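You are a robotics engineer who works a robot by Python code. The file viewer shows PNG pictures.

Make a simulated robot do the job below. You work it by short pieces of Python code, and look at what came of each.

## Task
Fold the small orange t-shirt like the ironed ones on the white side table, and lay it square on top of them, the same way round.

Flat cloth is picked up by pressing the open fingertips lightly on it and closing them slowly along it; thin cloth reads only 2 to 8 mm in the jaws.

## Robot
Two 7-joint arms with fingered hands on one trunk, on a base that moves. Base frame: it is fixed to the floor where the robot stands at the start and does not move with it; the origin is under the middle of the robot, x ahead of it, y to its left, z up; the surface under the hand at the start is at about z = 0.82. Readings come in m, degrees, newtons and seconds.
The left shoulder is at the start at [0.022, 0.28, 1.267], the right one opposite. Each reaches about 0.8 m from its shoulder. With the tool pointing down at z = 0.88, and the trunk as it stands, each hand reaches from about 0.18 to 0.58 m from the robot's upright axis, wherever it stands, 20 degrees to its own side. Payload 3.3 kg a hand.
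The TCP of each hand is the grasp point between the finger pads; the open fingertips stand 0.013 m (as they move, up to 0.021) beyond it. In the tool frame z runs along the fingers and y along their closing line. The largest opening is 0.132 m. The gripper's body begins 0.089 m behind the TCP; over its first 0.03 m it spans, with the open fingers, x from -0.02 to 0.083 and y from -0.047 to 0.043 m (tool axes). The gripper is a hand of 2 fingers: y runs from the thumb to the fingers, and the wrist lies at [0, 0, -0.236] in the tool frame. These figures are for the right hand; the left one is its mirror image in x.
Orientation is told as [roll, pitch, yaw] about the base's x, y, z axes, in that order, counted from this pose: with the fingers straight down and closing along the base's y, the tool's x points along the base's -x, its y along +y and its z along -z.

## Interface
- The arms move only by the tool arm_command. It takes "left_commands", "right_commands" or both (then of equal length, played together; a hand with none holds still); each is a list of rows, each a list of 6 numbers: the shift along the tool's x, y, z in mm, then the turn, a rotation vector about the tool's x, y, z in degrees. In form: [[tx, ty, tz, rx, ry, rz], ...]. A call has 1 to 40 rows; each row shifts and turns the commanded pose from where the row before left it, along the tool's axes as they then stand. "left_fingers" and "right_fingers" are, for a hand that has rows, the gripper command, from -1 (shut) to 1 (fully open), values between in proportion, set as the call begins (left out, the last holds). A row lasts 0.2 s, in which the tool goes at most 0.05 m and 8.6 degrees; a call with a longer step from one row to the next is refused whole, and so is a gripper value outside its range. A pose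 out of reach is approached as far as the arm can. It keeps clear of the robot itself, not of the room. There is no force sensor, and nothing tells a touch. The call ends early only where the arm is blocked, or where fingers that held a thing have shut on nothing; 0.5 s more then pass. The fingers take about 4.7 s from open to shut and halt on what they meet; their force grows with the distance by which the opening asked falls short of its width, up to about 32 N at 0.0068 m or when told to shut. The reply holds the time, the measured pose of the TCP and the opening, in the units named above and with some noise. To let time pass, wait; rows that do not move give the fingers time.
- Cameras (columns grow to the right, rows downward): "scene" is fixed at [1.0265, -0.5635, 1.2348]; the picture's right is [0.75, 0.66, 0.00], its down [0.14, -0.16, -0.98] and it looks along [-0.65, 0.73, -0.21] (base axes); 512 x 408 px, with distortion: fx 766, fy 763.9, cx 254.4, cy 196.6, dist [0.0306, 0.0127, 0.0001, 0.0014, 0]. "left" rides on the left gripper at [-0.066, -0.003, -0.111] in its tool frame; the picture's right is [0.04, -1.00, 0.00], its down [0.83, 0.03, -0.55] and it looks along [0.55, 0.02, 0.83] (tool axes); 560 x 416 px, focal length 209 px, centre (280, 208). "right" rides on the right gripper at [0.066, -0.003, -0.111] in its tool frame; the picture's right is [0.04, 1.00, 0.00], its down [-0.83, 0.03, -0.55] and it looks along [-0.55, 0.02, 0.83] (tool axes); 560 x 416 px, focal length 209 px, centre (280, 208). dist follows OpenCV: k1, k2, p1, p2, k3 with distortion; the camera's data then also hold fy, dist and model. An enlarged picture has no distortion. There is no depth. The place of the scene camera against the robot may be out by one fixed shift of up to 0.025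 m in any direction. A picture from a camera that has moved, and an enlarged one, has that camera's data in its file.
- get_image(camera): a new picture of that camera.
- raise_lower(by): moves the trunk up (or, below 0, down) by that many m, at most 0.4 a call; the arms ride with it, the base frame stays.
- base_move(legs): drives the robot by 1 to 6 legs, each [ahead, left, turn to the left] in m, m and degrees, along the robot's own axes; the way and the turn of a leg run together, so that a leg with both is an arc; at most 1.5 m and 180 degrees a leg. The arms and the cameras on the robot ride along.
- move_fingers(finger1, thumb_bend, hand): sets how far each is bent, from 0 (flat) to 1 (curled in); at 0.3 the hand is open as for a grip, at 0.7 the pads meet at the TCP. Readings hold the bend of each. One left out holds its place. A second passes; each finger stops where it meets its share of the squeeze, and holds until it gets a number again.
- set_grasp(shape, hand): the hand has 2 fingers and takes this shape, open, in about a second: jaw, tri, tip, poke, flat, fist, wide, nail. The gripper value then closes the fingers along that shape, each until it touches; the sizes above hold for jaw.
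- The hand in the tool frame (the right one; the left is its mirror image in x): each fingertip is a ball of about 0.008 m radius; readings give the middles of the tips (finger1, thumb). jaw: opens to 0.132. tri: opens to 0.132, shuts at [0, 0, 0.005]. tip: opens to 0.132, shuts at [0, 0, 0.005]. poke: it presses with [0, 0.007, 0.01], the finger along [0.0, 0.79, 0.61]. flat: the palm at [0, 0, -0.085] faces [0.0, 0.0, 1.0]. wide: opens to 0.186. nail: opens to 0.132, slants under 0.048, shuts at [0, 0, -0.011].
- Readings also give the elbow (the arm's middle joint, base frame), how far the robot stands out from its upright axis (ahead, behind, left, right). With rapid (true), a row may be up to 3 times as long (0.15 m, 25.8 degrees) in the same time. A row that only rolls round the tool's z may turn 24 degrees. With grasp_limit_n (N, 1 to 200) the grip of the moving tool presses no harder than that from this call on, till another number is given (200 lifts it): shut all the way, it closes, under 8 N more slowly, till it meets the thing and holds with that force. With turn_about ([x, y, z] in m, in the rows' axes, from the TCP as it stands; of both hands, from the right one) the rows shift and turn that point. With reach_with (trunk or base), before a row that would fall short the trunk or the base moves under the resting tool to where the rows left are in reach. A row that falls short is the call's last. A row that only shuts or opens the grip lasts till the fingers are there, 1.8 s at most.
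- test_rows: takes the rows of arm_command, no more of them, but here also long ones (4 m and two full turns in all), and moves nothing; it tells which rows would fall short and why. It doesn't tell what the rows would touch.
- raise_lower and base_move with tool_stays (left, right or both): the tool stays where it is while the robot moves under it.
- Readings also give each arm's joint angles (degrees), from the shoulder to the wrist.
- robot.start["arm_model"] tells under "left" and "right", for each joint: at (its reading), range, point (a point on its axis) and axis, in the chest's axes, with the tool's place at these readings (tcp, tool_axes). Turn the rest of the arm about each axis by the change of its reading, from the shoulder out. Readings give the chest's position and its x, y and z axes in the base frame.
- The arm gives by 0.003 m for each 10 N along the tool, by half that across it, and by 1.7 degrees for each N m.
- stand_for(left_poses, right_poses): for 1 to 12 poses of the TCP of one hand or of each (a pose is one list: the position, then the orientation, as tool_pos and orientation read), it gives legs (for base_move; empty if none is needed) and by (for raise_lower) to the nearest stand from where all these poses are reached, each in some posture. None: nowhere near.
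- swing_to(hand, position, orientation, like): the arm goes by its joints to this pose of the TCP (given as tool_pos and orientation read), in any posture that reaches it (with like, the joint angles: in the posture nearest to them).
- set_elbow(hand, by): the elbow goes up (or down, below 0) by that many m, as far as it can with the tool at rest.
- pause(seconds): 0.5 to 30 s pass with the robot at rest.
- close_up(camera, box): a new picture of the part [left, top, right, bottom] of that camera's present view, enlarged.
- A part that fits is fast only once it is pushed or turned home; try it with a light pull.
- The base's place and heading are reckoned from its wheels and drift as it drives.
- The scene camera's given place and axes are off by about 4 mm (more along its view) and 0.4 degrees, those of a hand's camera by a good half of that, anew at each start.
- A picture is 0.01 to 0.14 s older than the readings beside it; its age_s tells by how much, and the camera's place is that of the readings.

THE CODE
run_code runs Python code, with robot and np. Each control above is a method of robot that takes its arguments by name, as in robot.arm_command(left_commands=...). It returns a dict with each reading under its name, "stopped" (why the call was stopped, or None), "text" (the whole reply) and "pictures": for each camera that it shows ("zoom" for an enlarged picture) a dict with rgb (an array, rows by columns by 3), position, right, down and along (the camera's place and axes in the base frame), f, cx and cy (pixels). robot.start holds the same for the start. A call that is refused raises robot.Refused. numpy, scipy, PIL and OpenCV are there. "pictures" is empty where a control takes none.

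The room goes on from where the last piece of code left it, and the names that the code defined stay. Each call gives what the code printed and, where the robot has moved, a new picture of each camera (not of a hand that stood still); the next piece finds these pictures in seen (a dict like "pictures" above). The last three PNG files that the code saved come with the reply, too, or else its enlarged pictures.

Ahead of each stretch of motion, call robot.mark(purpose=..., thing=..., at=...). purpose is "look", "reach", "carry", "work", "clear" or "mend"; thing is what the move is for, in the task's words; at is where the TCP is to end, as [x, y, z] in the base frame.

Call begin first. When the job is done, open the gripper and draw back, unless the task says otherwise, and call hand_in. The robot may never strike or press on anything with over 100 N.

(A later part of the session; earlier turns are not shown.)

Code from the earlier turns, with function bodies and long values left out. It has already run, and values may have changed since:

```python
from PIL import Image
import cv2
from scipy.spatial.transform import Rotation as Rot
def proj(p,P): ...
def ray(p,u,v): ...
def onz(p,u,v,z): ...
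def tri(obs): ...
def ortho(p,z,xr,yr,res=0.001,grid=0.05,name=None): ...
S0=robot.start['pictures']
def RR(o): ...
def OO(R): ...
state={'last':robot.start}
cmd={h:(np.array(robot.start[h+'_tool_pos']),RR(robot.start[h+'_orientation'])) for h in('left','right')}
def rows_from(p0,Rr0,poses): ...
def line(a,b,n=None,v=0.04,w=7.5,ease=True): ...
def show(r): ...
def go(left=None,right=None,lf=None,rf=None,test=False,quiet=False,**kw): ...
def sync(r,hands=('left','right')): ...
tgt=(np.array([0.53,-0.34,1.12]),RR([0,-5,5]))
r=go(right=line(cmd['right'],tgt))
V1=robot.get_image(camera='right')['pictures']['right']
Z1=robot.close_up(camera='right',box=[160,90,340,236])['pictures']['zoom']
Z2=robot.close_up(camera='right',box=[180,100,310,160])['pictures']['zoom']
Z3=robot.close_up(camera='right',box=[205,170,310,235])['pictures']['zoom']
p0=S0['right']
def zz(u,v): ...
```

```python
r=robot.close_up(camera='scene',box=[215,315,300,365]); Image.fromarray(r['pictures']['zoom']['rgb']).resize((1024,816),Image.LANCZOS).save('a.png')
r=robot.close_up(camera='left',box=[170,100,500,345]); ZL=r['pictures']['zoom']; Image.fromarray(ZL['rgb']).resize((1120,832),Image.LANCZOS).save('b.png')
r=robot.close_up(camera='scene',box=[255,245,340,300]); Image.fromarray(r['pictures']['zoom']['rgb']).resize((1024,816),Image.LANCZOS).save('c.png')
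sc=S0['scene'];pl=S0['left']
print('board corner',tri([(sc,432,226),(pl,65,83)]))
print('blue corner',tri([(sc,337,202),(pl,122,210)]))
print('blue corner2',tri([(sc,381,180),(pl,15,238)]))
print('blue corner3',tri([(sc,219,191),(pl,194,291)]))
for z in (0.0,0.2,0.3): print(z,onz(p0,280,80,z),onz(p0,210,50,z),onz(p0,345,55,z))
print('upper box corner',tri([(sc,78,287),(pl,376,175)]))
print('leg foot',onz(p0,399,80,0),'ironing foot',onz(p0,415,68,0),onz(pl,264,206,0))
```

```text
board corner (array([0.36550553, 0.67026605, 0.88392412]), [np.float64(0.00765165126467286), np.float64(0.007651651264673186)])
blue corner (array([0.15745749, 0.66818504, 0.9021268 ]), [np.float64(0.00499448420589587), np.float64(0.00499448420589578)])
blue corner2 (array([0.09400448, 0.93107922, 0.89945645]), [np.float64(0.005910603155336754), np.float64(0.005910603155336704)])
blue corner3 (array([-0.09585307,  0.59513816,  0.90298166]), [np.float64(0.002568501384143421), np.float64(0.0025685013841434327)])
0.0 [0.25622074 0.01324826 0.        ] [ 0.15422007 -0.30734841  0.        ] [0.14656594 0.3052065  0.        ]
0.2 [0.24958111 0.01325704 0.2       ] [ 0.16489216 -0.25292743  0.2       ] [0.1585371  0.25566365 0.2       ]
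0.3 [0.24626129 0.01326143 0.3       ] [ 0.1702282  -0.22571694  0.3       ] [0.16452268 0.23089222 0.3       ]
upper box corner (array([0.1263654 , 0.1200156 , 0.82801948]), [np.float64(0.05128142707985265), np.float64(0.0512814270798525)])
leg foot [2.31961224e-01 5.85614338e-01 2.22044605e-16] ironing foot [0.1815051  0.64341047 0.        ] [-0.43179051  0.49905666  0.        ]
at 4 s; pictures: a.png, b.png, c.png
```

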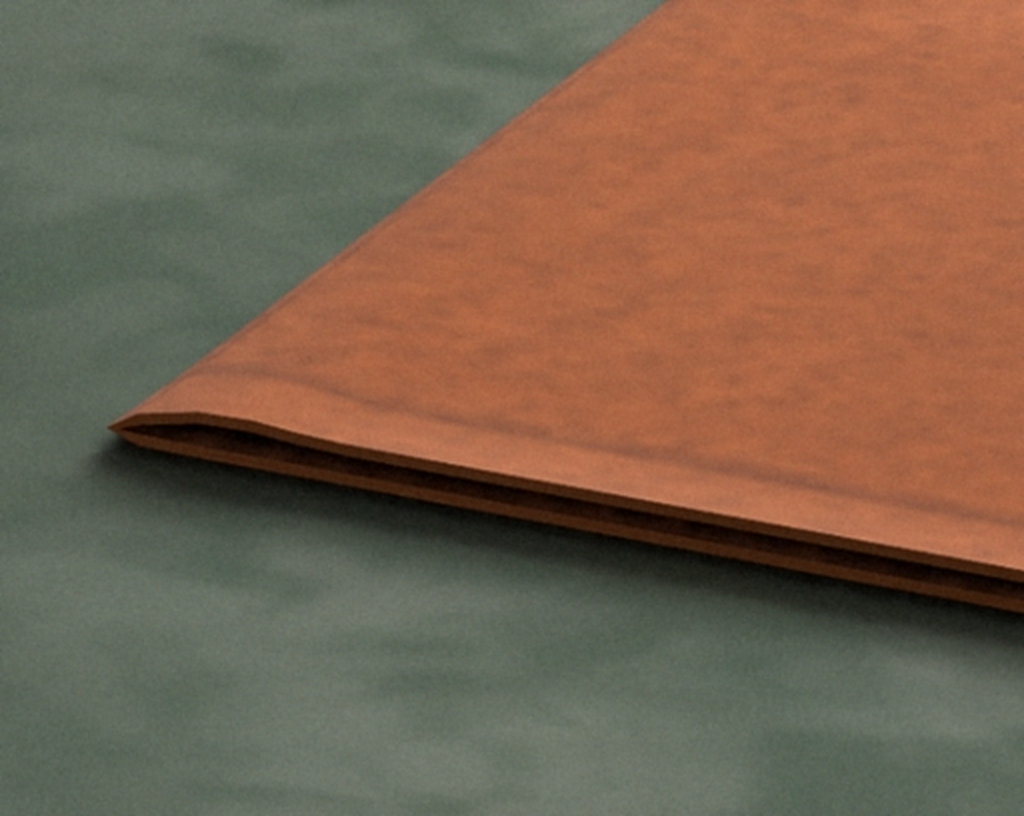

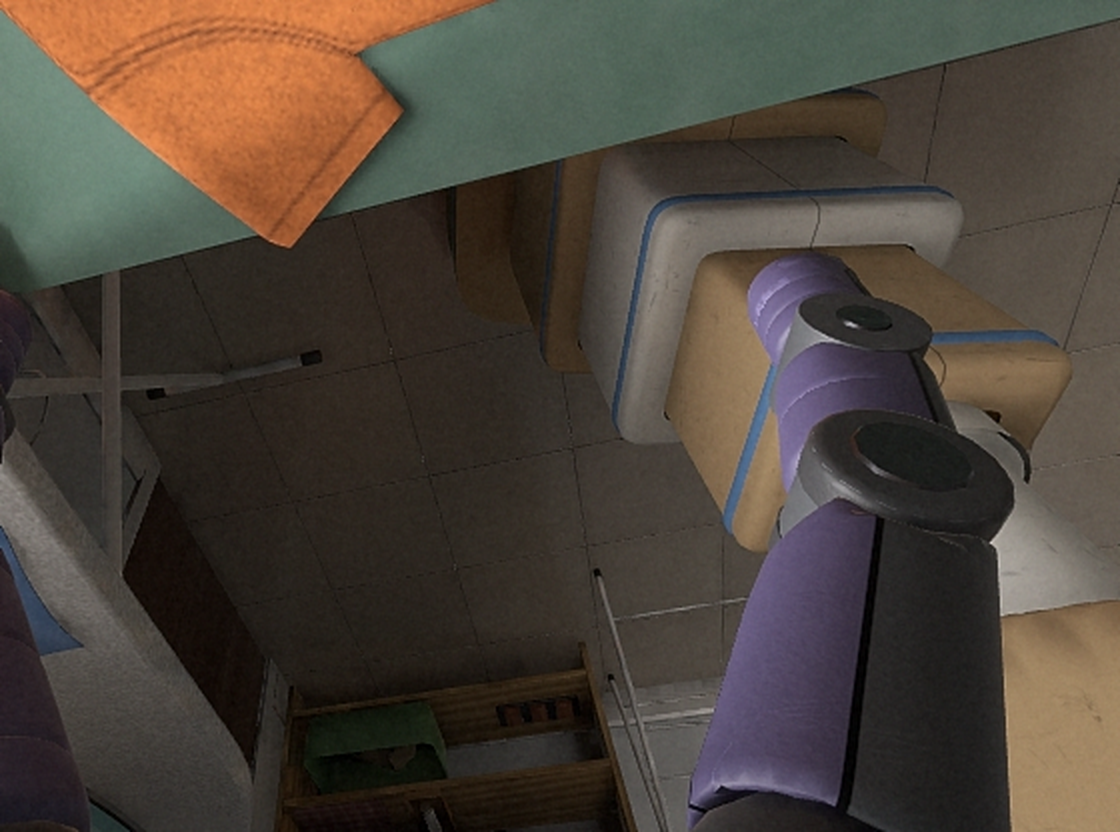

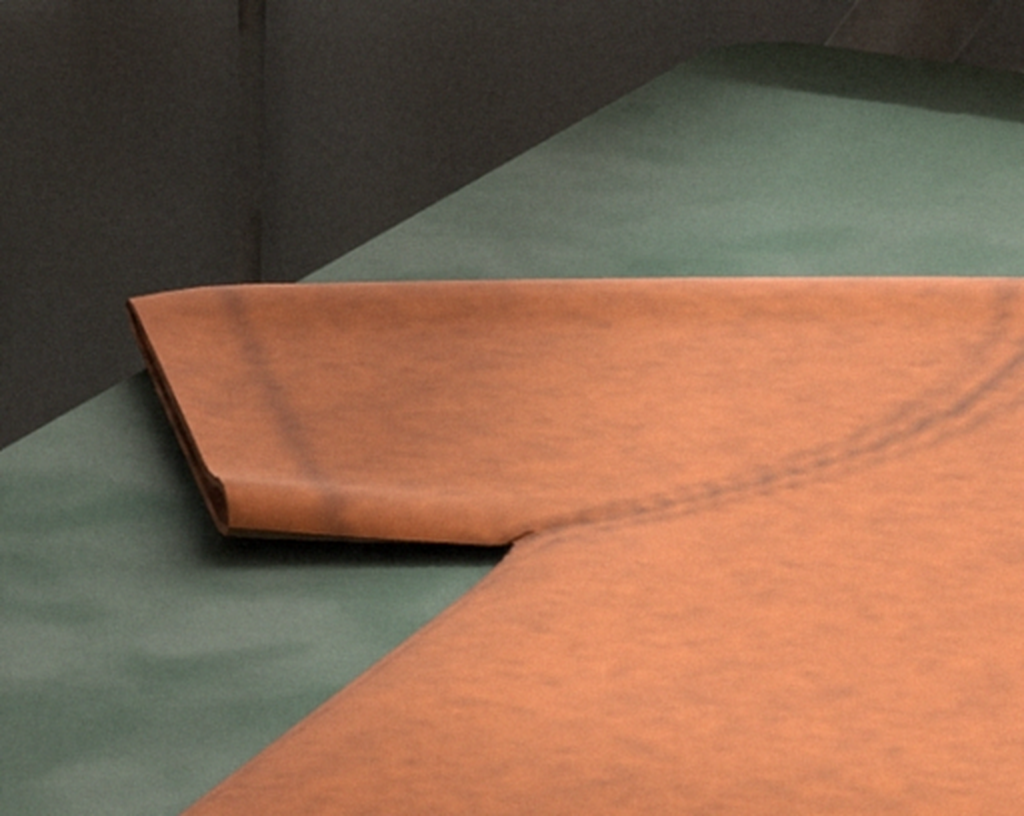

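```python
from scipy.optimize import least_squares
AM=robot.start['arm_model']
print(AM['right']['tool_axes'])
def fk(h,q):
    m=AM[h]; R=np.eye(3); t=np.zeros(3); pts=[]
    for i in range(7):
        a=np.array(m['axis'][i]);a=a/np.linalg.norm(a);p=np.array(m['point'][i])
        pts.append(R@p+t)
        th=np.radians(q[i]-m['at'][i]);K=np.array([[0,-a[2],a[1]],[a[2],0,-a[0]],[-a[1],a[0],0]])
        Ri=np.eye(3)+np.sin(th)*K+(1-np.cos(th))*K@K
        t=R@(p-Ri@p)+t; R=R@Ri
    return R@np.array(m['tcp'])+t, R@np.array(m['tool_axes']).T, pts
def chest_of(r): return np.array(r['chest position']),np.array(r['chest axes']).T
rl=state['last']; c,C=chest_of(rl); p,R,_=fk('right',rl['right_joint angles']); print(c+C@p,OO(C@R))
TH=np.radians(12.2); E1=np.array([np.cos(TH),np.sin(TH),0]);E2=np.array([-np.sin(TH),np.cos(TH),0]);EZ=np.array([0,0,1.])
def T(e1,e2,z): return e1*E1+e2*E2+z*EZ
def toT(p): return np.array([p@E1,p@E2,p[2]])
def stand(e1,e2,dz=0,hd=12.2):
    Rz=Rot.from_euler('z',hd,degrees=True).as_matrix()
    return T(e1,e2,0)+Rz@np.array([0.0075,0.004,1.266+dz]), Rz@np.array(robot.start['chest axes']).T
def ik(h,st,p,R,q0,reg=0.002):
    c,C=st; pl=C.T@(p-c); Rl=C.T@R; rg=np.array(AM[h]['range']); mid=rg.mean(1); half=(rg[:,1]-rg[:,0])/2
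    def f(q):
        a,B,_=fk(h,q); return np.r_[(a-pl),0.2*Rot.from_matrix(B.T@Rl).as_rotvec(),reg*((q-mid)/half)**3]
    s=least_squares(f,np.clip(q0,rg[:,0]+1.1,rg[:,1]-1.1),bounds=(rg[:,0]+1,rg[:,1]-1),x_scale=50,max_nfev=60)
    e=np.linalg.norm(s.fun[:6]); return s.x,e,np.minimum(s.x-rg[:,0],rg[:,1]-s.x).min()
rng=np.random.default_rng(0)
def iks(h,st,p,R,n=10):
    rg=np.array(AM[h]['range']); out=[]
    for k in range(n):
        q,e,m=ik(h,st,p,R,rng.uniform(rg[:,0],rg[:,1]))
        if e<0.002 and not any(np.abs(q-o[0]).max()<15 for o in out): out.append((q,e,m))
    return sorted(out,key=lambda o:-o[2])
def rep(name,h,st,p,R):
    o=iks(h,st,p,R); print(name,h,'NONE' if not o else '')
    for q,e,m in o:
        el=st[0]+st[1]@fk(h,q)[2][3]
        print('    ',np.round(q).astype(int),'margin',round(m),'elbow',np.round(toT(el),2))
A=stand(0.0,0.15,-0.08); B=stand(0.12,0.15,-0.12)
for yaw in (106,-74):
    print('== yaw',yaw); Rg=RR([0,0,yaw])
    rep('graspA','left',A,T(0.30,0.38,0.835),Rg); rep('dragA','left',A,T(0.19,0.37,0.86),Rg); rep('graspB','left',B,T(0.64,0.39,0.835),Rg)
    rep('graspA','right',A,T(0.39,0.06,0.835),Rg); rep('graspB','right',B,T(0.58,0.07,0.835),Rg)
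print(onz(sc,130,148,1.05),[ (y,sc['position']+ray(sc,130,148)*(y-sc['position'][1])/ray(sc,130,148)[1]) for y in (0.12,0.16,0.2)])
```

```text
[[-0.9999, -0.0004, -0.0151], [-0.0004, 1.0, 0.0023], [0.0151, 0.0023, -0.9999]]
[ 0.52599383 -0.34262885  1.12220548] [ 0.1882043  -5.40440885  5.02157972]
== yaw 106
graspA left 
     [ 103   30 -121  125  -64   -4    4] margin 19 elbow [0.28 0.56 1.23]
dragA left NONE
graspB left 
     [ 101    5 -131   46  -66   35  -42] margin 16 elbow [0.43 0.44 1.18]
     [100 -15 131  45  68  34  61] margin 8 elbow [0.43 0.38 1.18]
     [ 83 -13  22   5  83 -66 111] margin 1 elbow [0.43 0.38 1.14]
graspA right 
     [ 100    1 -118   86  -63   12   -9] margin 21 elbow [ 0.31 -0.11  1.22]
graspB right 
     [ 103   -8 -124   59  -65   29  -24] margin 15 elbow [ 0.43 -0.06  1.19]
== yaw -74
graspA left 
     [ 119   16 -146  126  -37   -1 -171] margin 1 elbow [0.28 0.5  1.3 ]
dragA left NONE
graspB left 
     [  99    5 -127   43  -70   32  134] margin 14 elbow [0.43 0.44 1.17]
     [  99  -15  128   42   70   32 -117] margin 8 elbow [0.43 0.38 1.17]
graspA right 
     [  96    3 -111   84  -70    8  168] margin 4 elbow [ 0.32 -0.12  1.21]
     [ 116  -11 -146   92  -29   23 -171] margin 1 elbow [ 0.29 -0.06  1.29]
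graspB right 
     [ 101   -8 -118   56  -71   24  151] margin 13 elbow [ 0.43 -0.07  1.18]
[0.0547554  0.23419742 1.05      ] [(0.12, array([0.19386921, 0.12      , 1.07645575])), (0.16, array([0.14514173, 0.16      , 1.06718908])), (0.2, array([0.09641425, 0.2       , 1.05792241]))]
at 4 s; pictures: none, as the robot has not moved
```

```python
robot.mark(purpose='reach',thing='the small orange t-shirt, near side',at=[0.37,0.13,0.84])
r=robot.base_move(legs=[[-0.036,0.147,12.2]]); show(r); sync(r)
st=chest_of(r); print('chest T',toT(st[0]))
Rg=RR([0,0,106])
pL=T(0.30,0.385,0.95)
o=iks('left',st,pL,Rg)
q0=np.array(r['left_joint angles'])
for q,e,m in o:
    print(np.round(q),m)
    for s in np.linspace(0,1,6):
        p,R,pts=fk('left',q0+(q-q0)*s); print('   ',np.round(toT(st[0]+st[1]@p),3),np.round(OO(st[1]@R)),np.round(toT(st[0]+st[1]@pts[3]),2))
go(left=line(cmd['left'],(pL,Rg)),right=line(cmd['right'],(T(0.39,0.06,0.95),Rg)),test=True)
```

```text
time_s 6.2
stopped None
left_tool_pos [0.1611, 0.5589, 1.1192]
left_orientation [-0.1, 0.1, 12.6]
left_gripper_width 0.1319
right_tool_pos [0.5396, -0.0734, 1.1207]
right_orientation [0.1, -5.2, 17.6]
right_gripper_width 0.1319
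left_joint angles [-18.8, 134.4, 33.5, 126.5, -66.8, 35.9, -115.1]
right_joint angles [124.9, 14.5, -146.4, 52.5, -67.1, 51.2, 29.5]
robot x, y, heading [-0.0537, 0.1432, 12.6]
chest position [-0.0445, 0.1455, 1.2654]
chest T [-0.01274725  0.15161797  1.2654    ]
left hand would fall short: row 15, 16 (row 15: joint 1, 2 at its end (1 is at the shoulder); short by 0.008 m and 3.0 degrees; another posture of the arm reaches the last pose; with reach_with the robot looks for a place from which the rows are in reach)
left fingertips at the last pose, as now bent (base frame): [[0.14, 0.419, 0.946], [0.283, 0.46, 0.946]]
right fingertips at the last pose, as now bent (base frame): [[0.297, 0.121, 0.945], [0.44, 0.162, 0.945]]
at 6 s; pictures: scene, right, left
```

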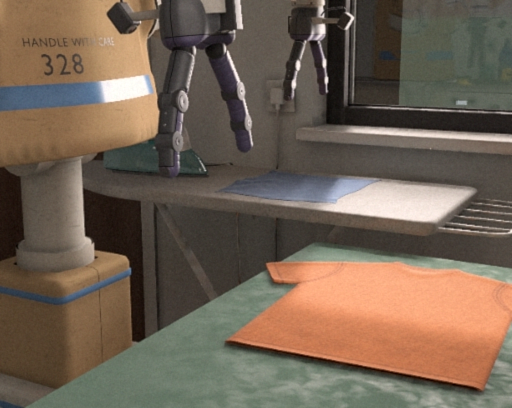

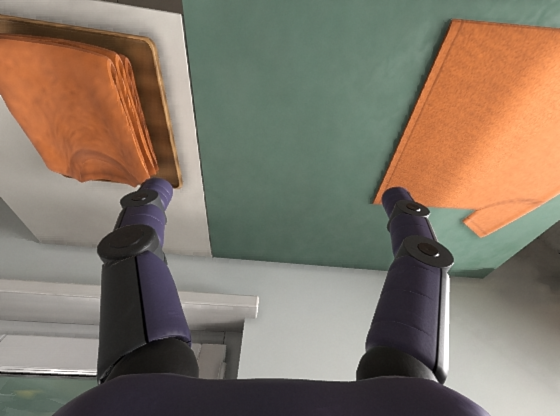

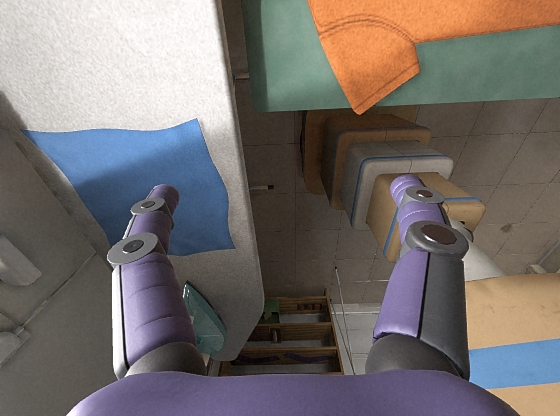

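```python
V2=robot.get_image(camera='right')['pictures']['right']; VL2=robot.get_image(camera='left')['pictures']['left']
Z4=robot.close_up(camera='right',box=[0,20,220,200])['pictures']['zoom']; Image.fromarray(Z4['rgb']).resize((1120,832),Image.LANCZOS).save('a.png')
Z5=robot.close_up(camera='right',box=[90,40,200,190])['pictures']['zoom']; Image.fromarray(Z5['rgb']).resize((1120,832),Image.LANCZOS).save('b.png')
def ik(h,st,p,R,q0,reg=0.0015):
    c,C=st; pl=C.T@(p-c); Rl=C.T@R; rg=np.array(AM[h]['range']); mid=rg.mean(1); half=(rg[:,1]-rg[:,0])/2
    def f(q):
        a,B,_=fk(h,q); return np.r_[(a-pl),0.2*Rot.from_matrix(B.T@Rl).as_rotvec(),reg*((q-mid)/half)**3]
    s=least_squares(f,np.clip(q0,rg[:,0]+1.1,rg[:,1]-1.1),bounds=(rg[:,0]+1,rg[:,1]-1),x_scale=50,max_nfev=200,method='dogbox')
    e=np.linalg.norm(s.fun[:6]); return s.x,e,np.minimum(s.x-rg[:,0],rg[:,1]-s.x).min()
QL=np.array([103,30,-121,125,-64,-4,4.]);QR=np.array([100,1,-118,86,-63,12,-9.])
for nm,p in [('pre',T(0.30,0.385,0.95)),('pre2',T(0.31,0.385,0.93)),('grasp',T(0.30,0.385,0.835)),('drag',T(0.19,0.385,0.85)),('drag2',T(0.21,0.385,0.85)),('up',T(0.25,0.385,0.93)),('top',T(0.32,0.385,0.95))]:
    q,e,m=ik('left',st,p,Rg,QL); print(nm,np.round(q),round(e,4),round(m))
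q,e,m=ik('left',st,T(0.31,0.385,0.94),Rg,QL)
for s in np.linspace(0,1,7):
    p,R,pts=fk('left',q0+(q-q0)*s); print('   ',np.round(toT(st[0]+st[1]@p),3),np.round(OO(st[1]@R)),np.round(toT(st[0]+st[1]@pts[3]),2))
```

```text
pre [ 110.   31. -121.  122.  -64.    4.    1.] 0.0 20
pre2 [ 106.   31. -120.  118.  -64.    2.   -2.] 0.0 20
grasp [  86.   31. -117.  109.  -63.  -12.  -11.] 0.0 21
drag [  88.   29. -124.  135.  -65.  -26.   14.] 0.0 9
drag2 [  88.   31. -123.  131.  -64.  -23.    9.] 0.0 13
up [ 107.   32. -121.  133.  -64.   -5.   10.] 0.0 11
top [ 110.   30. -121.  117.  -64.    6.   -3.] 0.0 20
    [0.272 0.51  1.122] [-0. -0. 13.] [0.09 0.63 1.46]
    [0.265 0.566 1.098] [-13.   1.  50.] [0.02 0.69 1.4 ]
    [0.266 0.543 1.042] [-20.  17.  74.] [0.01 0.72 1.32]
    [0.278 0.458 0.997] [-15.  34.  88.] [0.05 0.72 1.24]
    [0.278 0.366 0.972] [-1. 37. 97.] [0.14 0.68 1.21]
    [0.274 0.331 0.948] [  7.  24. 101.] [0.22 0.63 1.25]
    [0.31  0.385 0.94 ] [  0.   0. 106.] [0.26 0.56 1.33]
at 6 s; pictures: a.png, b.png
```

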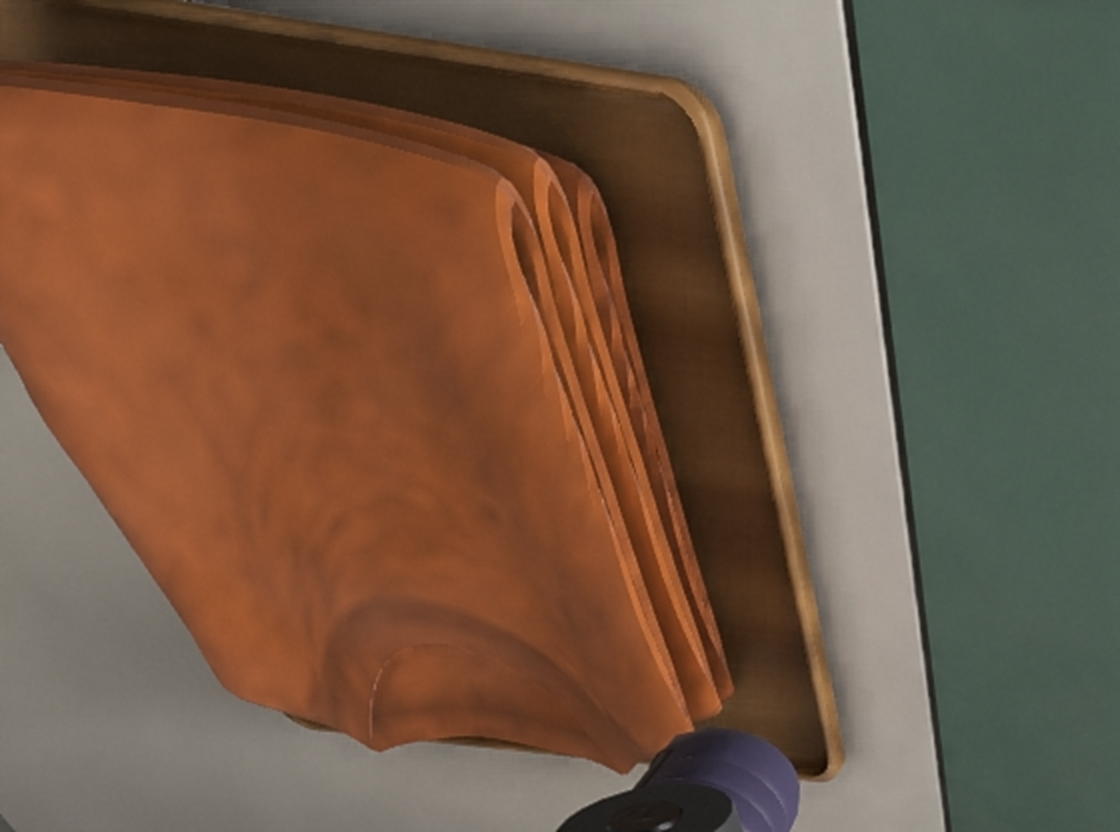

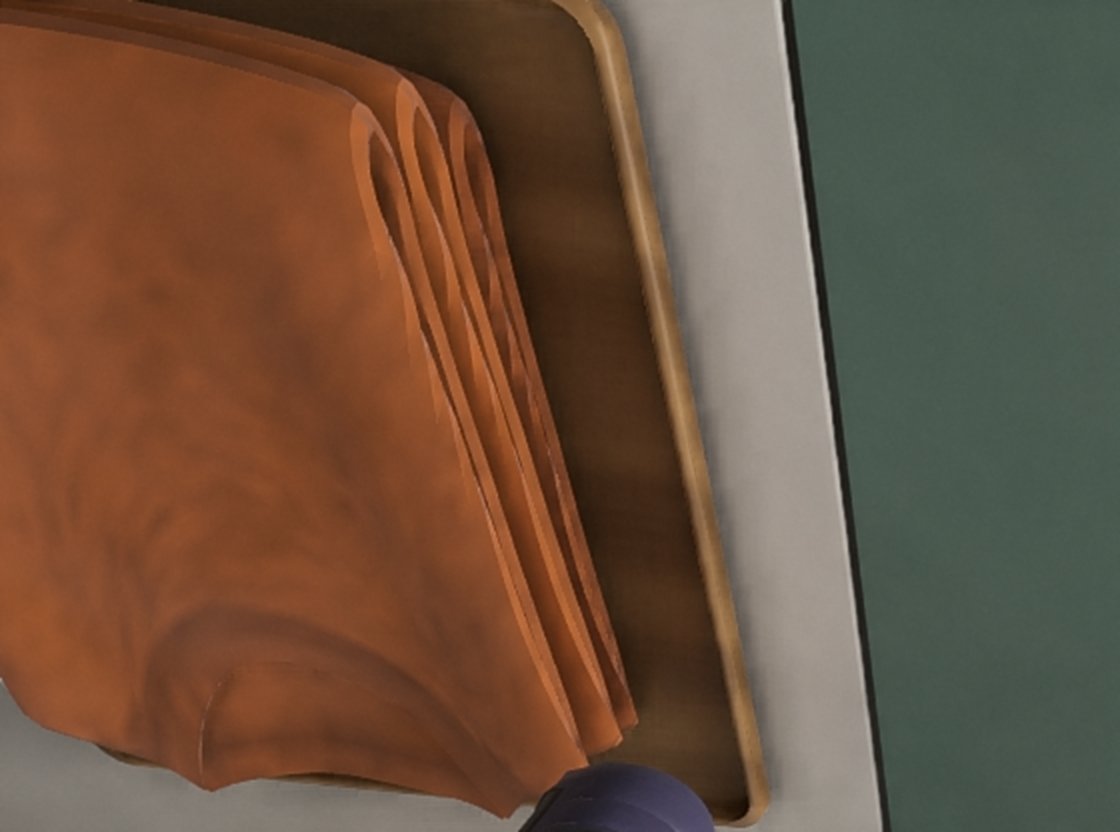

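```python
pL=T(0.31,0.385,0.94)
robot.mark(purpose='reach',thing='the t-shirt: near sleeve and near hem corner',at=list(pL))
r=robot.swing_to(hand='left',position=list(map(float,pL)),orientation=[0,0,106],like=[float(x) for x in q]); show(r)
cmd['left']=(np.array(r['left_tool_pos']),RR(r['left_orientation']))
pR=T(0.395,0.055,0.94)
robot.mark(purpose='reach',thing='the t-shirt: near hem corner',at=list(pR))
r=go(right=line(cmd['right'],(pR,Rg)),rf=-0.1); show(r); print(r['right_fingertips'],r['right_bend'])
L3=robot.get_image(camera='left')['pictures']['left'];R3=robot.get_image(camera='right')['pictures']['right']
```

```text
Traceback (most recent call last):
  File "code12", line 4, in <module>
    r=robot.swing_to(hand='left',position=list(map(float,pL)),orientation=[0,0,106],like=[float(x) for x in q]); show(r)
Refused: it found no way there; nothing moved
at 6 s; pictures: scene
```

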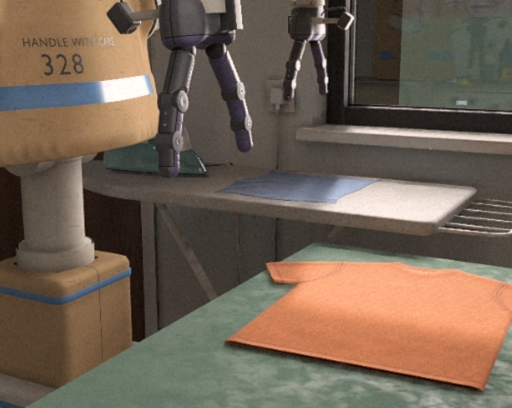

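```python
for e1,e2,z in [(0.33,0.385,0.96),(0.33,0.40,1.0),(0.36,0.42,1.0),(0.36,0.44,1.05)]:
    pL=T(e1,e2,z); q,e,m=ik('left',st,pL,Rg,QL)
    robot.mark(purpose='reach',thing='the t-shirt: near sleeve',at=list(pL))
    try:
        r=robot.swing_to(hand='left',position=list(map(float,pL)),orientation=[0,0,106],like=[float(x) for x in q]); show(r)
        cmd['left']=(np.array(r['left_tool_pos']),RR(r['left_orientation'])); break
    except robot.Refused as ex: print(e1,e2,z,np.round(q),ex)
```

```text
0.33 0.385 0.96 [ 112.   30. -121.  115.  -64.    8.   -5.] it found no way there; nothing moved
0.33 0.4 1.0 [ 119.   32. -122.  117.  -65.   15.   -6.] it found no way there; nothing moved
0.36 0.42 1.0 [ 118.   33. -124.  108.  -66.   17.  -15.] it found no way there; nothing moved
0.36 0.44 1.05 [ 128.   35. -126.  108.  -68.   25.  -18.] it found no way there; nothing moved
at 6 s; pictures: scene
```

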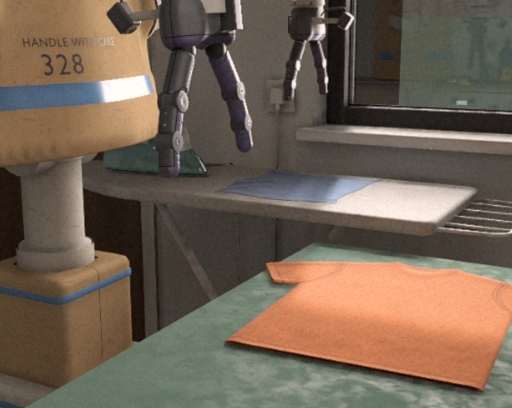

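```python
def ik_j(h,st,p,R,q0,j,val):
    c,C=st; pl=C.T@(p-c); Rl=C.T@R; rg=np.array(AM[h]['range'])
    def f(q):
        a,B,_=fk(h,q); return np.r_[(a-pl),0.2*Rot.from_matrix(B.T@Rl).as_rotvec(),0.001*(q[j]-val)]
    s=least_squares(f,np.clip(q0,rg[:,0]+1.1,rg[:,1]-1.1),bounds=(rg[:,0]+1,rg[:,1]-1),x_scale=50,max_nfev=200,method='dogbox')
    return s.x,np.linalg.norm(s.fun[:6])
pL=T(0.31,0.385,0.94)
for v in (-145,-135,-120,-110,-100):
    q,e=ik_j('left',st,pL,Rg,QL,2,v); print(np.round(q),round(e,4))
for nm,p in [('pre',pL),('grasp',T(0.30,0.385,0.835)),('drag',T(0.19,0.385,0.85))]:
    q,e,m=ik('left',st,p,Rg,q0); print('same family',nm,np.round(q),round(e,4))
q,e=ik_j('left',st,pL,Rg,QL,2,-110)
for s in np.linspace(0,1,9):
    p,R,pts=fk('left',q0+(q-q0)*s); print('   ',np.round(q0+(q-q0)*s),np.round(toT(st[0]+st[1]@p),3),'elbow',np.round(toT(st[0]+st[1]@pts[3]),2),'wrist',np.round(toT(st[0]+st[1]@pts[5]),2))
import inspect
print([m for m in dir(robot) if not m.startswith('_')])
```

```text
[ 123.   19. -145.  120.  -39.    7.    3.] 0.0
[ 117.   25. -135.  120.  -50.    6.    1.] 0.0
[ 108.   31. -120.  119.  -65.    3.   -2.] 0.0
[ 101.   33. -110.  118.  -73.    1.   -3.] 0.0
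[  94.   35. -100.  117.  -81.   -1.   -5.] 0.0
same family pre [-65. 146.  50. 123. -54.   3.  -4.] 0.018
same family grasp [-65. 146.  24. 123. -25.  -7. -14.] 0.0695
same family drag [-65. 146.  21. 139. -25. -19.  -9.] 0.0563
    [ -19.  134.   34.  126.  -67.   36. -115.] [0.272 0.51  1.122] elbow [0.09 0.63 1.46] wrist [0.27 0.51 1.36]
    [  -4.  122.   16.  125.  -68.   32. -101.] [0.267 0.561 1.11 ] elbow [0.04 0.67 1.42] wrist [0.24 0.59 1.34]
    [ 11. 109.  -2. 124. -68.  27. -87.] [0.261 0.573 1.073] elbow [0.01 0.7  1.36] wrist [0.22 0.63 1.3 ]
    [ 26.  97. -20. 123. -69.  23. -73.] [0.264 0.543 1.029] elbow [0.01 0.72 1.3 ] wrist [0.23 0.64 1.24]
    [ 41.  84. -38. 122. -70.  18. -59.] [0.272 0.484 0.993] elbow [0.05 0.72 1.24] wrist [0.25 0.61 1.19]
    [ 56.  71. -56. 121. -71.  14. -45.] [0.278 0.417 0.97 ] elbow [0.1  0.7  1.21] wrist [0.28 0.55 1.17]
    [ 71.  59. -74. 120. -72.  10. -31.] [0.277 0.367 0.954] elbow [0.17 0.67 1.22] wrist [0.3  0.48 1.16]
    [ 86.  46. -92. 119. -73.   5. -17.] [0.282 0.354 0.941] elbow [0.22 0.62 1.25] wrist [0.31 0.42 1.17]
    [ 101.   33. -110.  118.  -73.    1.   -3.] [0.31  0.385 0.94 ] elbow [0.26 0.57 1.3 ] wrist [0.31 0.39 1.18]
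['Refused', 'start']
at 6 s; pictures: none, as the robot has not moved
```

```python
done=False
for e1,e2,z in [(0.31,0.385,0.94),(0.31,0.39,1.0)]:
    pL=T(e1,e2,z)
    for v in (-105,-140,None):
        kw={}
        if v: q,e=ik_j('left',st,pL,Rg,QL,2,v); kw['like']=[float(x) for x in q]
        robot.mark(purpose='reach',thing='the t-shirt: near sleeve',at=list(pL))
        try:
            r=robot.swing_to(hand='left',position=list(map(float,pL)),orientation=[0,0,106],**kw); show(r)
            cmd['left']=(np.array(r['left_tool_pos']),RR(r['left_orientation'])); done=True; print('ok',z,v); break
        except robot.Refused as ex: print(e1,e2,z,v,ex)
    if done: break
```

```text
0.31 0.385 0.94 -105 it found no way there; nothing moved
0.31 0.385 0.94 -140 it found no way there; nothing moved
0.31 0.385 0.94 None it found no way there; nothing moved
0.31 0.39 1.0 -105 it found no way there; nothing moved
0.31 0.39 1.0 -140 it found no way there; nothing moved
time_s 9.2
stopped None
left_tool_pos [0.2203, 0.4474, 1.0004]
left_orientation [-0.1, 0.0, 106.0]
left_gripper_width 0.1319
right_tool_pos [0.5398, -0.0739, 1.1207]
right_orientation [0.1, -5.2, 17.6]
right_gripper_width 0.1319
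left_joint angles [-64.1, 146.1, 66.0, 123.1, -70.9, 12.1, 0.3]
right_joint angles [125.1, 14.6, -146.2, 52.8, -67.2, 51.0, 29.5]
robot x, y, heading [-0.0536, 0.1431, 12.6]
chest position [-0.0438, 0.1452, 1.2655]
ok 1.0 None
at 9 s; pictures: scene, left
```

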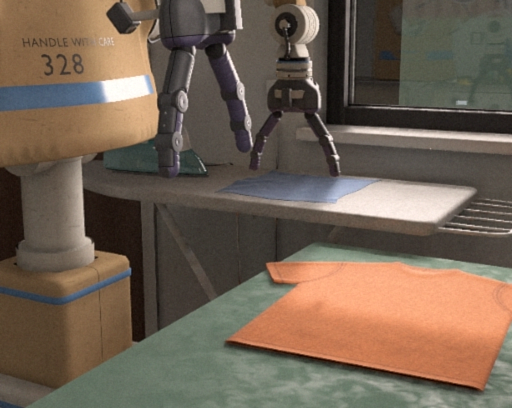

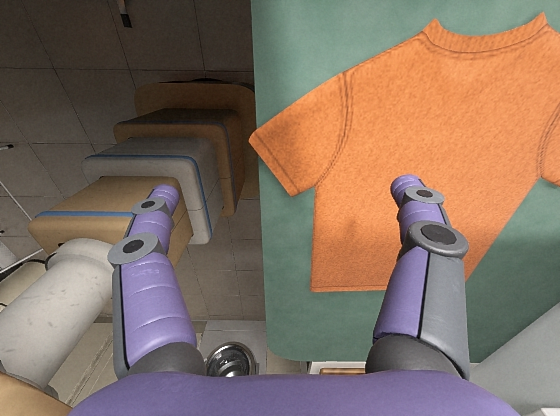

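```python
L3=robot.get_image(camera='left')['pictures']['left']
state['last']=r; st=chest_of(r); q0=np.array(r['left_joint angles'])
pL=T(0.31,0.385,0.94); qT,e=ik_j('left',st,pL,Rg,QL,2,-112)
def pathinfo(qa,qb,n=7):
    for s in np.linspace(0,1,n):
        q=qa+(qb-qa)*s;p,R,pts=fk('left',q); z=(st[1]@R)[:,2]
        print('   ',np.round(q),np.round(toT(st[0]+st[1]@p),3),'tilt',round(np.degrees(np.arccos(-z[2]))),'elbow',np.round(toT(st[0]+st[1]@pts[3]),2),'wrist',np.round(toT(st[0]+st[1]@pts[5]),2))
pathinfo(q0,qT,9)
def orthoT(p,z,r1,r2,res=0.0005,grid=0.05,name=None,marks=()):
    a=np.arange(r1[1],r1[0],-res); b=np.arange(r2[1],r2[0],-res)
    X,Y=np.meshgrid(a,b,indexing='ij')
    uv=proj(p,X[...,None]*E1+Y[...,None]*E2+z*EZ).astype(np.float32)
    im=cv2.remap(np.ascontiguousarray(p['rgb']),uv[...,0],uv[...,1],cv2.INTER_CUBIC)
    ov=im.copy()
    for x in np.arange(np.ceil(r1[0]/grid)*grid,r1[1],grid):
        k=int(round((r1[1]-x)/res)); cv2.line(ov,(0,k),(im.shape[1],k),(255,255,255),1)
    for y in np.arange(np.ceil(r2[0]/grid)*grid,r2[1],grid):
        c=int(round((r2[1]-y)/res)); cv2.line(ov,(c,0),(c,im.shape[0]),(255,255,255),1)
    im=cv2.addWeighted(im,0.7,ov,0.3,0)
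    for x in np.arange(np.ceil(r1[0]/grid)*grid,r1[1],grid):
        k=int(round((r1[1]-x)/res)); cv2.putText(im,f'{x:.2f}',(0,k),0,0.45,(255,255,0),1)
    for y in np.arange(np.ceil(r2[0]/grid)*grid,r2[1],grid):
        c=int(round((r2[1]-y)/res)); cv2.putText(im,f'{y:.2f}',(c-16,12),0,0.42,(255,255,0),1)
    for m in marks: cv2.circle(im,(int(round((r2[1]-m[1])/res)),int(round((r1[1]-m[0])/res))),4,(0,0,255),1)
    if name: Image.fromarray(im).save(name)
    return im
L3z=robot.close_up(camera='left',box=[200,0,560,300])['pictures']['zoom']
orthoT(L3z,0.828,(0.24,0.82),(-0.02,0.58),0.0006,name='a.png')
orthoT(V2,0.828,(0.24,0.82),(-0.02,0.58),0.0006,name='b.png')
```

```text
code16:8: RuntimeWarning: invalid value encountered in arccos
  print('   ',np.round(q),np.round(toT(st[0]+st[1]@p),3),'tilt',round(np.degrees(np.arccos(-z[2]))),'elbow',np.round(toT(st[0]+st[1]@pts[3]),2),'wrist',np.round(toT(st[0]+st[1]@pts[5]),2))
Traceback (most recent call last):
  File "code16", line 9, in <module>
    pathinfo(q0,qT,9)
    ~~~~~~~~^^^^^^^^^
  File "code16", line 8, in pathinfo
    print('   ',np.round(q),np.round(toT(st[0]+st[1]@p),3),'tilt',round(np.degrees(np.arccos(-z[2]))),'elbow',np.round(toT(st[0]+st[1]@pts[3]),2),'wrist',np.round(toT(st[0]+st[1]@pts[5]),2))
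                                                                  ~~~~~^^^^^^^^^^^^^^^^^^^^^^^^^^^^^^
ValueError: cannot convert float NaN to integer
at 9 s; pictures: none, as the robot has not moved
```

```python
def pathinfo(qa,qb,n=7):
    for s in np.linspace(0,1,n):
        q=qa+(qb-qa)*s;p,R,pts=fk('left',q); z=(st[1]@R)[:,2]
        print('   ',np.round(q),np.round(toT(st[0]+st[1]@p),3),'tilt',round(np.degrees(np.arccos(min(1,-z[2])))),'elbow',np.round(toT(st[0]+st[1]@pts[3]),2),'wrist',np.round(toT(st[0]+st[1]@pts[5]),2))
pathinfo(q0,qT,9)
def orthoT(p,z,r1,r2,res=0.0005,grid=0.05,name=None,marks=()):
    a=np.arange(r1[1],r1[0],-res); b=np.arange(r2[1],r2[0],-res)
    X,Y=np.meshgrid(a,b,indexing='ij')
    uv=proj(p,X[...,None]*E1+Y[...,None]*E2+z*EZ).astype(np.float32)
    im=cv2.remap(np.ascontiguousarray(p['rgb']),uv[...,0],uv[...,1],cv2.INTER_CUBIC)
    ov=im.copy()
    for x in np.arange(np.ceil(r1[0]/grid)*grid,r1[1],grid):
        k=int(round((r1[1]-x)/res)); cv2.line(ov,(0,k),(im.shape[1],k),(255,255,255),1)
    for y in np.arange(np.ceil(r2[0]/grid)*grid,r2[1],grid):
        c=int(round((r2[1]-y)/res)); cv2.line(ov,(c,0),(c,im.shape[0]),(255,255,255),1)
    im=cv2.addWeighted(im,0.7,ov,0.3,0)
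    for x in np.arange(np.ceil(r1[0]/grid)*grid,r1[1],grid):
        k=int(round((r1[1]-x)/res)); cv2.putText(im,f'{x:.2f}',(0,k),0,0.45,(255,255,0),1)
    for y in np.arange(np.ceil(r2[0]/grid)*grid,r2[1],grid):
        c=int(round((r2[1]-y)/res)); cv2.putText(im,f'{y:.2f}',(c-16,12),0,0.42,(255,255,0),1)
    for m in marks: cv2.circle(im,(int(round((r2[1]-m[1])/res)),int(round((r1[1]-m[0])/res))),4,(0,0,255),1)
    if name: Image.fromarray(im).save(name)
    return im
L3z=robot.close_up(camera='left',box=[200,0,560,300])['pictures']['zoom']
orthoT(L3z,0.828,(0.24,0.82),(-0.02,0.58),0.0006,name='a.png')
orthoT(V2,0.828,(0.24,0.82),(-0.02,0.58),0.0006,name='b.png')
```

```text
[-64. 146.  66. 123. -71.  12.   0.] [0.307 0.389 1.003] tilt 0 elbow [0.24 0.57 1.37] wrist [0.31 0.39 1.24]
    [-43. 132.  44. 122. -71.  11.  -0.] [0.329 0.533 1.04 ] tilt 10 elbow [0.16 0.63 1.4 ] wrist [0.3  0.5  1.27]
    [-22. 118.  22. 122. -71.   9.  -1.] [0.297 0.621 1.043] tilt 10 elbow [0.08 0.68 1.39] wrist [0.27 0.6  1.28]
    [ -2. 104.  -1. 121. -71.   8.  -1.] [0.265 0.63  1.004] tilt 9 elbow [0.03 0.71 1.33] wrist [0.23 0.64 1.24]
    [ 19.  90. -23. 121. -71.   7.  -1.] [0.261 0.569 0.955] tilt 18 elbow [0.03 0.72 1.26] wrist [0.23 0.63 1.18]
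    [ 40.  75. -45. 120. -71.   5.  -2.] [0.272 0.473 0.93 ] tilt 26 elbow [0.07 0.71 1.21] wrist [0.25 0.58 1.14]
    [ 61.  61. -68. 119. -71.   4.  -2.] [0.278 0.386 0.927] tilt 28 elbow [0.15 0.67 1.2 ] wrist [0.29 0.5  1.14]
    [ 82.  47. -90. 119. -72.   3.  -3.] [0.281 0.351 0.928] tilt 19 elbow [0.22 0.63 1.23] wrist [0.3  0.43 1.15]
    [ 102.   33. -112.  118.  -72.    1.   -3.] [0.31  0.385 0.94 ] tilt 0 elbow [0.26 0.57 1.31] wrist [0.31 0.39 1.18]
at 9 s; pictures: a.png, b.png
```

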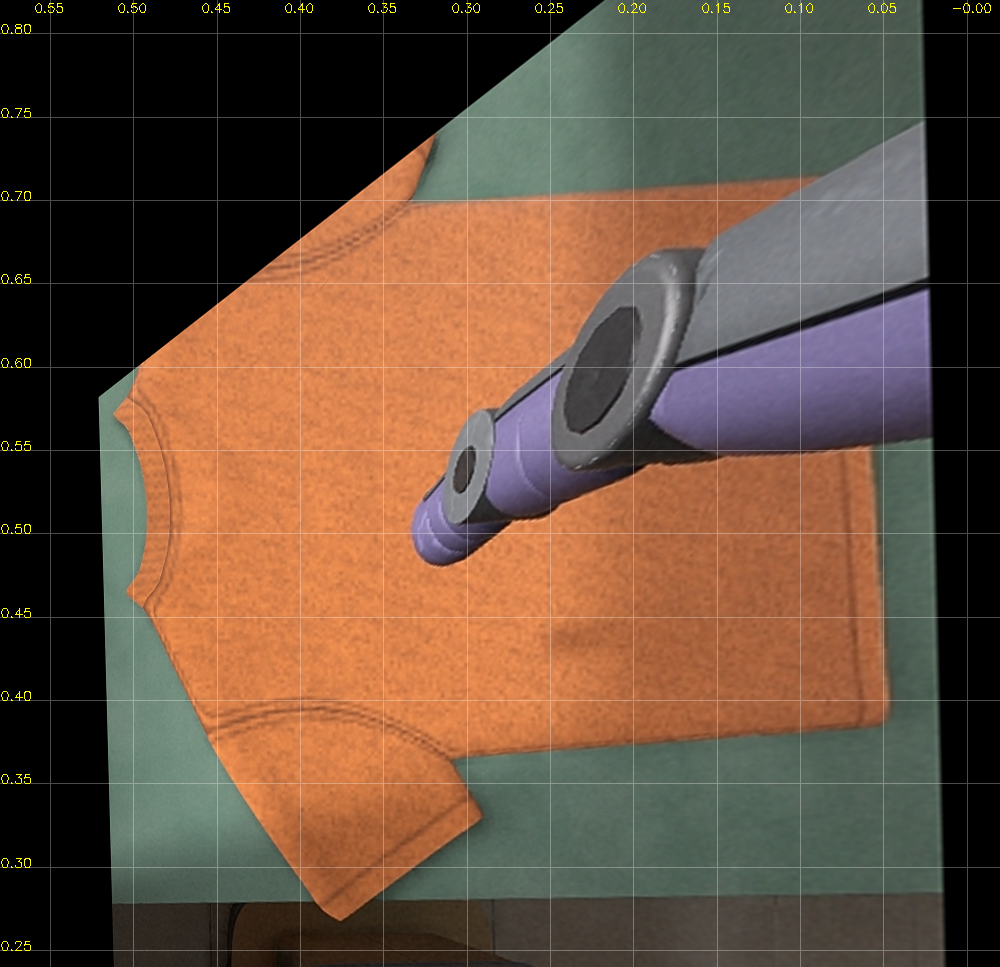

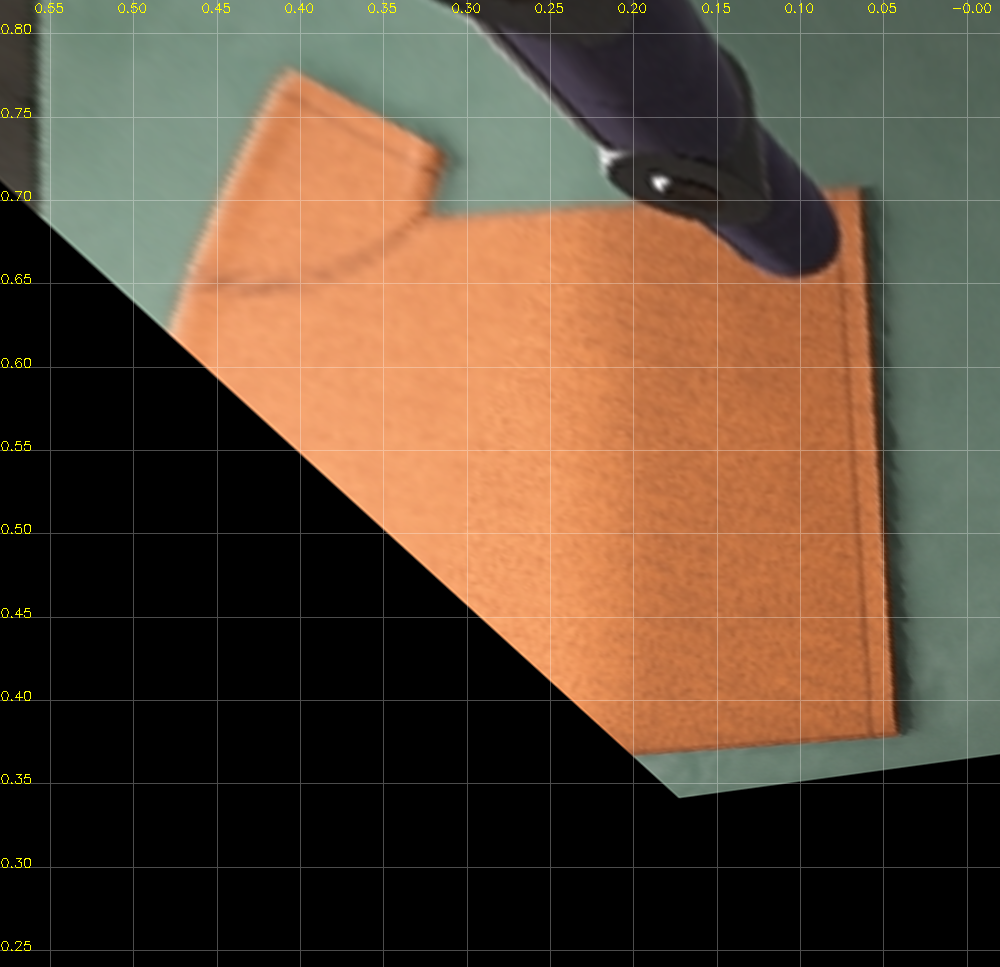

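```python
rg=np.array(AM['left']['range'])
def pose_of(h,q):
    p,R,pts=fk(h,q); return st[0]+st[1]@p, st[1]@R
def cost(qv,j2,zmin):
    res=[]
    for qa,qb in((q0,qv),(qv,qT)):
        prev=None
        for s in np.linspace(0,1,6):
            p,R=pose_of('left',qa+(qb-qa)*s); t=toT(p)
            if prev is not None: res+=list((p-prev)*2)
            prev=p
            res.append(0.1*np.degrees(np.arccos(min(1,-R[2,2])))/40)
            res.append(5*max(0,(zmin if t[1]>0.45 else 0.935)-t[2]))
    res.append(0.1*(qv[1]-j2)); res.append(0.003*(qv[6]))
    return np.array(res)
vias=[]
for j2,zmin in((88,1.0),(80,1.02)):
    s=least_squares(cost,(q0+qT)/2,args=(j2,zmin),bounds=(rg[:,0]+6,rg[:,1]-6),x_scale=30)
    vias.append(s.x); print('via',np.round(s.x)); pathinfo(q0,s.x,5); pathinfo(s.x,qT,5)
```

```text
via [-20.  88.  25. 138. -68.   9.   0.]
    [-64. 146.  66. 123. -71.  12.   0.] [0.307 0.389 1.003] tilt 0 elbow [0.24 0.57 1.37] wrist [0.31 0.39 1.24]
    [-53. 132.  56. 127. -70.  11.   0.] [0.311 0.469 1.021] tilt 4 elbow [0.18 0.63 1.38] wrist [0.29 0.47 1.26]
    [-42. 117.  46. 131. -70.  10.   0.] [0.292 0.515 1.024] tilt 8 elbow [0.12 0.68 1.36] wrist [0.26 0.53 1.26]
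    [-31. 103.  36. 134. -69.   9.   0.] [0.268 0.519 1.013] tilt 15 elbow [0.06 0.71 1.32] wrist [0.23 0.57 1.24]
    [-20.  88.  25. 138. -68.   9.   0.] [0.252 0.483 1.   ] tilt 26 elbow [0.02 0.72 1.26] wrist [0.2  0.58 1.21]
    [-20.  88.  25. 138. -68.   9.   0.] [0.252 0.483 1.   ] tilt 26 elbow [0.02 0.72 1.26] wrist [0.2  0.58 1.21]
    [ 10.  74.  -9. 133. -69.   7.  -1.] [0.259 0.424 0.973] tilt 36 elbow [0.04 0.71 1.19] wrist [0.22 0.56 1.16]
    [ 41.  61. -43. 128. -70.   5.  -2.] [0.26  0.334 0.962] tilt 40 elbow [0.12 0.67 1.16] wrist [0.26 0.49 1.14]
    [ 72.  47. -78. 123. -71.   3.  -2.] [0.257 0.3   0.944] tilt 29 elbow [0.21 0.62 1.2 ] wrist [0.29 0.41 1.15]
    [ 102.   33. -112.  118.  -72.    1.   -3.] [0.31  0.385 0.94 ] tilt 0 elbow [0.26 0.57 1.31] wrist [0.31 0.39 1.18]
via [ -8.  80.  23. 138. -78.  14.   0.]
    [-64. 146.  66. 123. -71.  12.   0.] [0.307 0.389 1.003] tilt 0 elbow [0.24 0.57 1.37] wrist [0.31 0.39 1.24]
    [-50. 130.  55. 127. -73.  12.   0.] [0.312 0.485 1.035] tilt 5 elbow [0.17 0.64 1.38] wrist [0.29 0.48 1.27]
    [-36. 113.  45. 131. -74.  13.   0.] [0.288 0.535 1.043] tilt 9 elbow [0.1  0.69 1.36] wrist [0.26 0.55 1.28]
    [-22.  97.  34. 134. -76.  13.   0.] [0.263 0.53  1.031] tilt 17 elbow [0.04 0.72 1.3 ] wrist [0.22 0.58 1.26]
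    [ -8.  80.  23. 138. -78.  14.   0.] [0.252 0.476 1.019] tilt 30 elbow [0.02 0.72 1.23] wrist [0.2  0.58 1.22]
    [ -8.  80.  23. 138. -78.  14.   0.] [0.252 0.476 1.019] tilt 30 elbow [0.02 0.72 1.23] wrist [0.2  0.58 1.22]
    [ 20.  68. -11. 133. -76.  10.  -1.] [0.263 0.4   0.996] tilt 39 elbow [0.06 0.7  1.17] wrist [0.23 0.55 1.18]
    [ 47.  57. -44. 128. -75.   7.  -2.] [0.261 0.32  0.981] tilt 40 elbow [0.14 0.66 1.16] wrist [0.27 0.47 1.16]
    [ 75.  45. -78. 123. -73.   4.  -2.] [0.26  0.3   0.953] tilt 27 elbow [0.22 0.62 1.21] wrist [0.29 0.4  1.16]
    [ 102.   33. -112.  118.  -72.    1.   -3.] [0.31  0.385 0.94 ] tilt 0 elbow [0.26 0.57 1.31] wrist [0.31 0.39 1.18]
at 9 s; pictures: none, as the robot has not moved
```

```python
qv=np.array([10,87,-2,134,-78,12,0.]); pathinfo(q0,qv,5); pathinfo(qv,qT,5)
pv,Rv=pose_of('left',qv)
robot.mark(purpose='reach',thing='the t-shirt: near sleeve',at=list(pL))
try:
    r=robot.swing_to(hand='left',position=list(map(float,pv)),orientation=list(map(float,OO(Rv))),like=list(map(float,qv))); print(r['left_joint angles'],r['stopped'])
    cmd['left']=(np.array(r['left_tool_pos']),RR(r['left_orientation']))
    r=robot.swing_to(hand='left',position=list(map(float,pL)),orientation=[0,0,106],like=list(map(float,qT))); show(r)
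    cmd['left']=(np.array(r['left_tool_pos']),RR(r['left_orientation']))
except robot.Refused as ex: print('refused',ex)
```

```text
[-64. 146.  66. 123. -71.  12.   0.] [0.307 0.389 1.003] tilt 0 elbow [0.24 0.57 1.37] wrist [0.31 0.39 1.24]
    [-46. 131.  49. 126. -73.  12.   0.] [0.315 0.512 1.039] tilt 7 elbow [0.16 0.63 1.4 ] wrist [0.29 0.49 1.27]
    [-27. 117.  32. 129. -74.  12.   0.] [0.282 0.577 1.046] tilt 7 elbow [0.09 0.68 1.38] wrist [0.26 0.56 1.28]
    [ -9. 102.  15. 131. -76.  12.   0.] [0.251 0.573 1.022] tilt 10 elbow [0.04 0.71 1.33] wrist [0.22 0.6  1.25]
    [ 10.  87.  -2. 134. -78.  12.   0.] [0.24  0.51  0.995] tilt 21 elbow [0.03 0.72 1.26] wrist [0.21 0.59 1.22]
    [ 10.  87.  -2. 134. -78.  12.   0.] [0.24  0.51  0.995] tilt 21 elbow [0.03 0.72 1.26] wrist [0.21 0.59 1.22]
    [ 33.  74. -30. 130. -76.   9.  -1.] [0.253 0.432 0.97 ] tilt 31 elbow [0.07 0.7  1.2 ] wrist [0.24 0.55 1.17]
    [ 56.  60. -57. 126. -75.   7.  -2.] [0.26  0.356 0.957] tilt 32 elbow [0.15 0.67 1.19] wrist [0.27 0.48 1.16]
    [ 79.  47. -84. 122. -73.   4.  -2.] [0.266 0.33  0.942] tilt 22 elbow [0.22 0.62 1.23] wrist [0.29 0.42 1.16]
    [ 102.   33. -112.  118.  -72.    1.   -3.] [0.31  0.385 0.94 ] tilt 0 elbow [0.26 0.57 1.31] wrist [0.31 0.39 1.18]
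[-11.6, 90.5, 16.8, 135.1, -73.3, 12.2, 1.4] None
time_s 15.4
stopped None
left_tool_pos [0.2215, 0.4421, 0.9408]
left_orientation [0.1, 0.3, 106.1]
left_gripper_width 0.1319
right_tool_pos [0.5398, -0.0739, 1.1208]
right_orientation [0.1, -5.2, 17.6]
right_gripper_width 0.1319
left_joint angles [104.1, 32.8, -113.6, 119.6, -70.1, 1.9, -1.8]
right_joint angles [125.0, 14.6, -146.1, 52.8, -67.4, 51.0, 29.4]
robot x, y, heading [-0.0537, 0.1431, 12.6]
chest position [-0.0437, 0.1452, 1.2654]
at 15 s; pictures: scene, left
```

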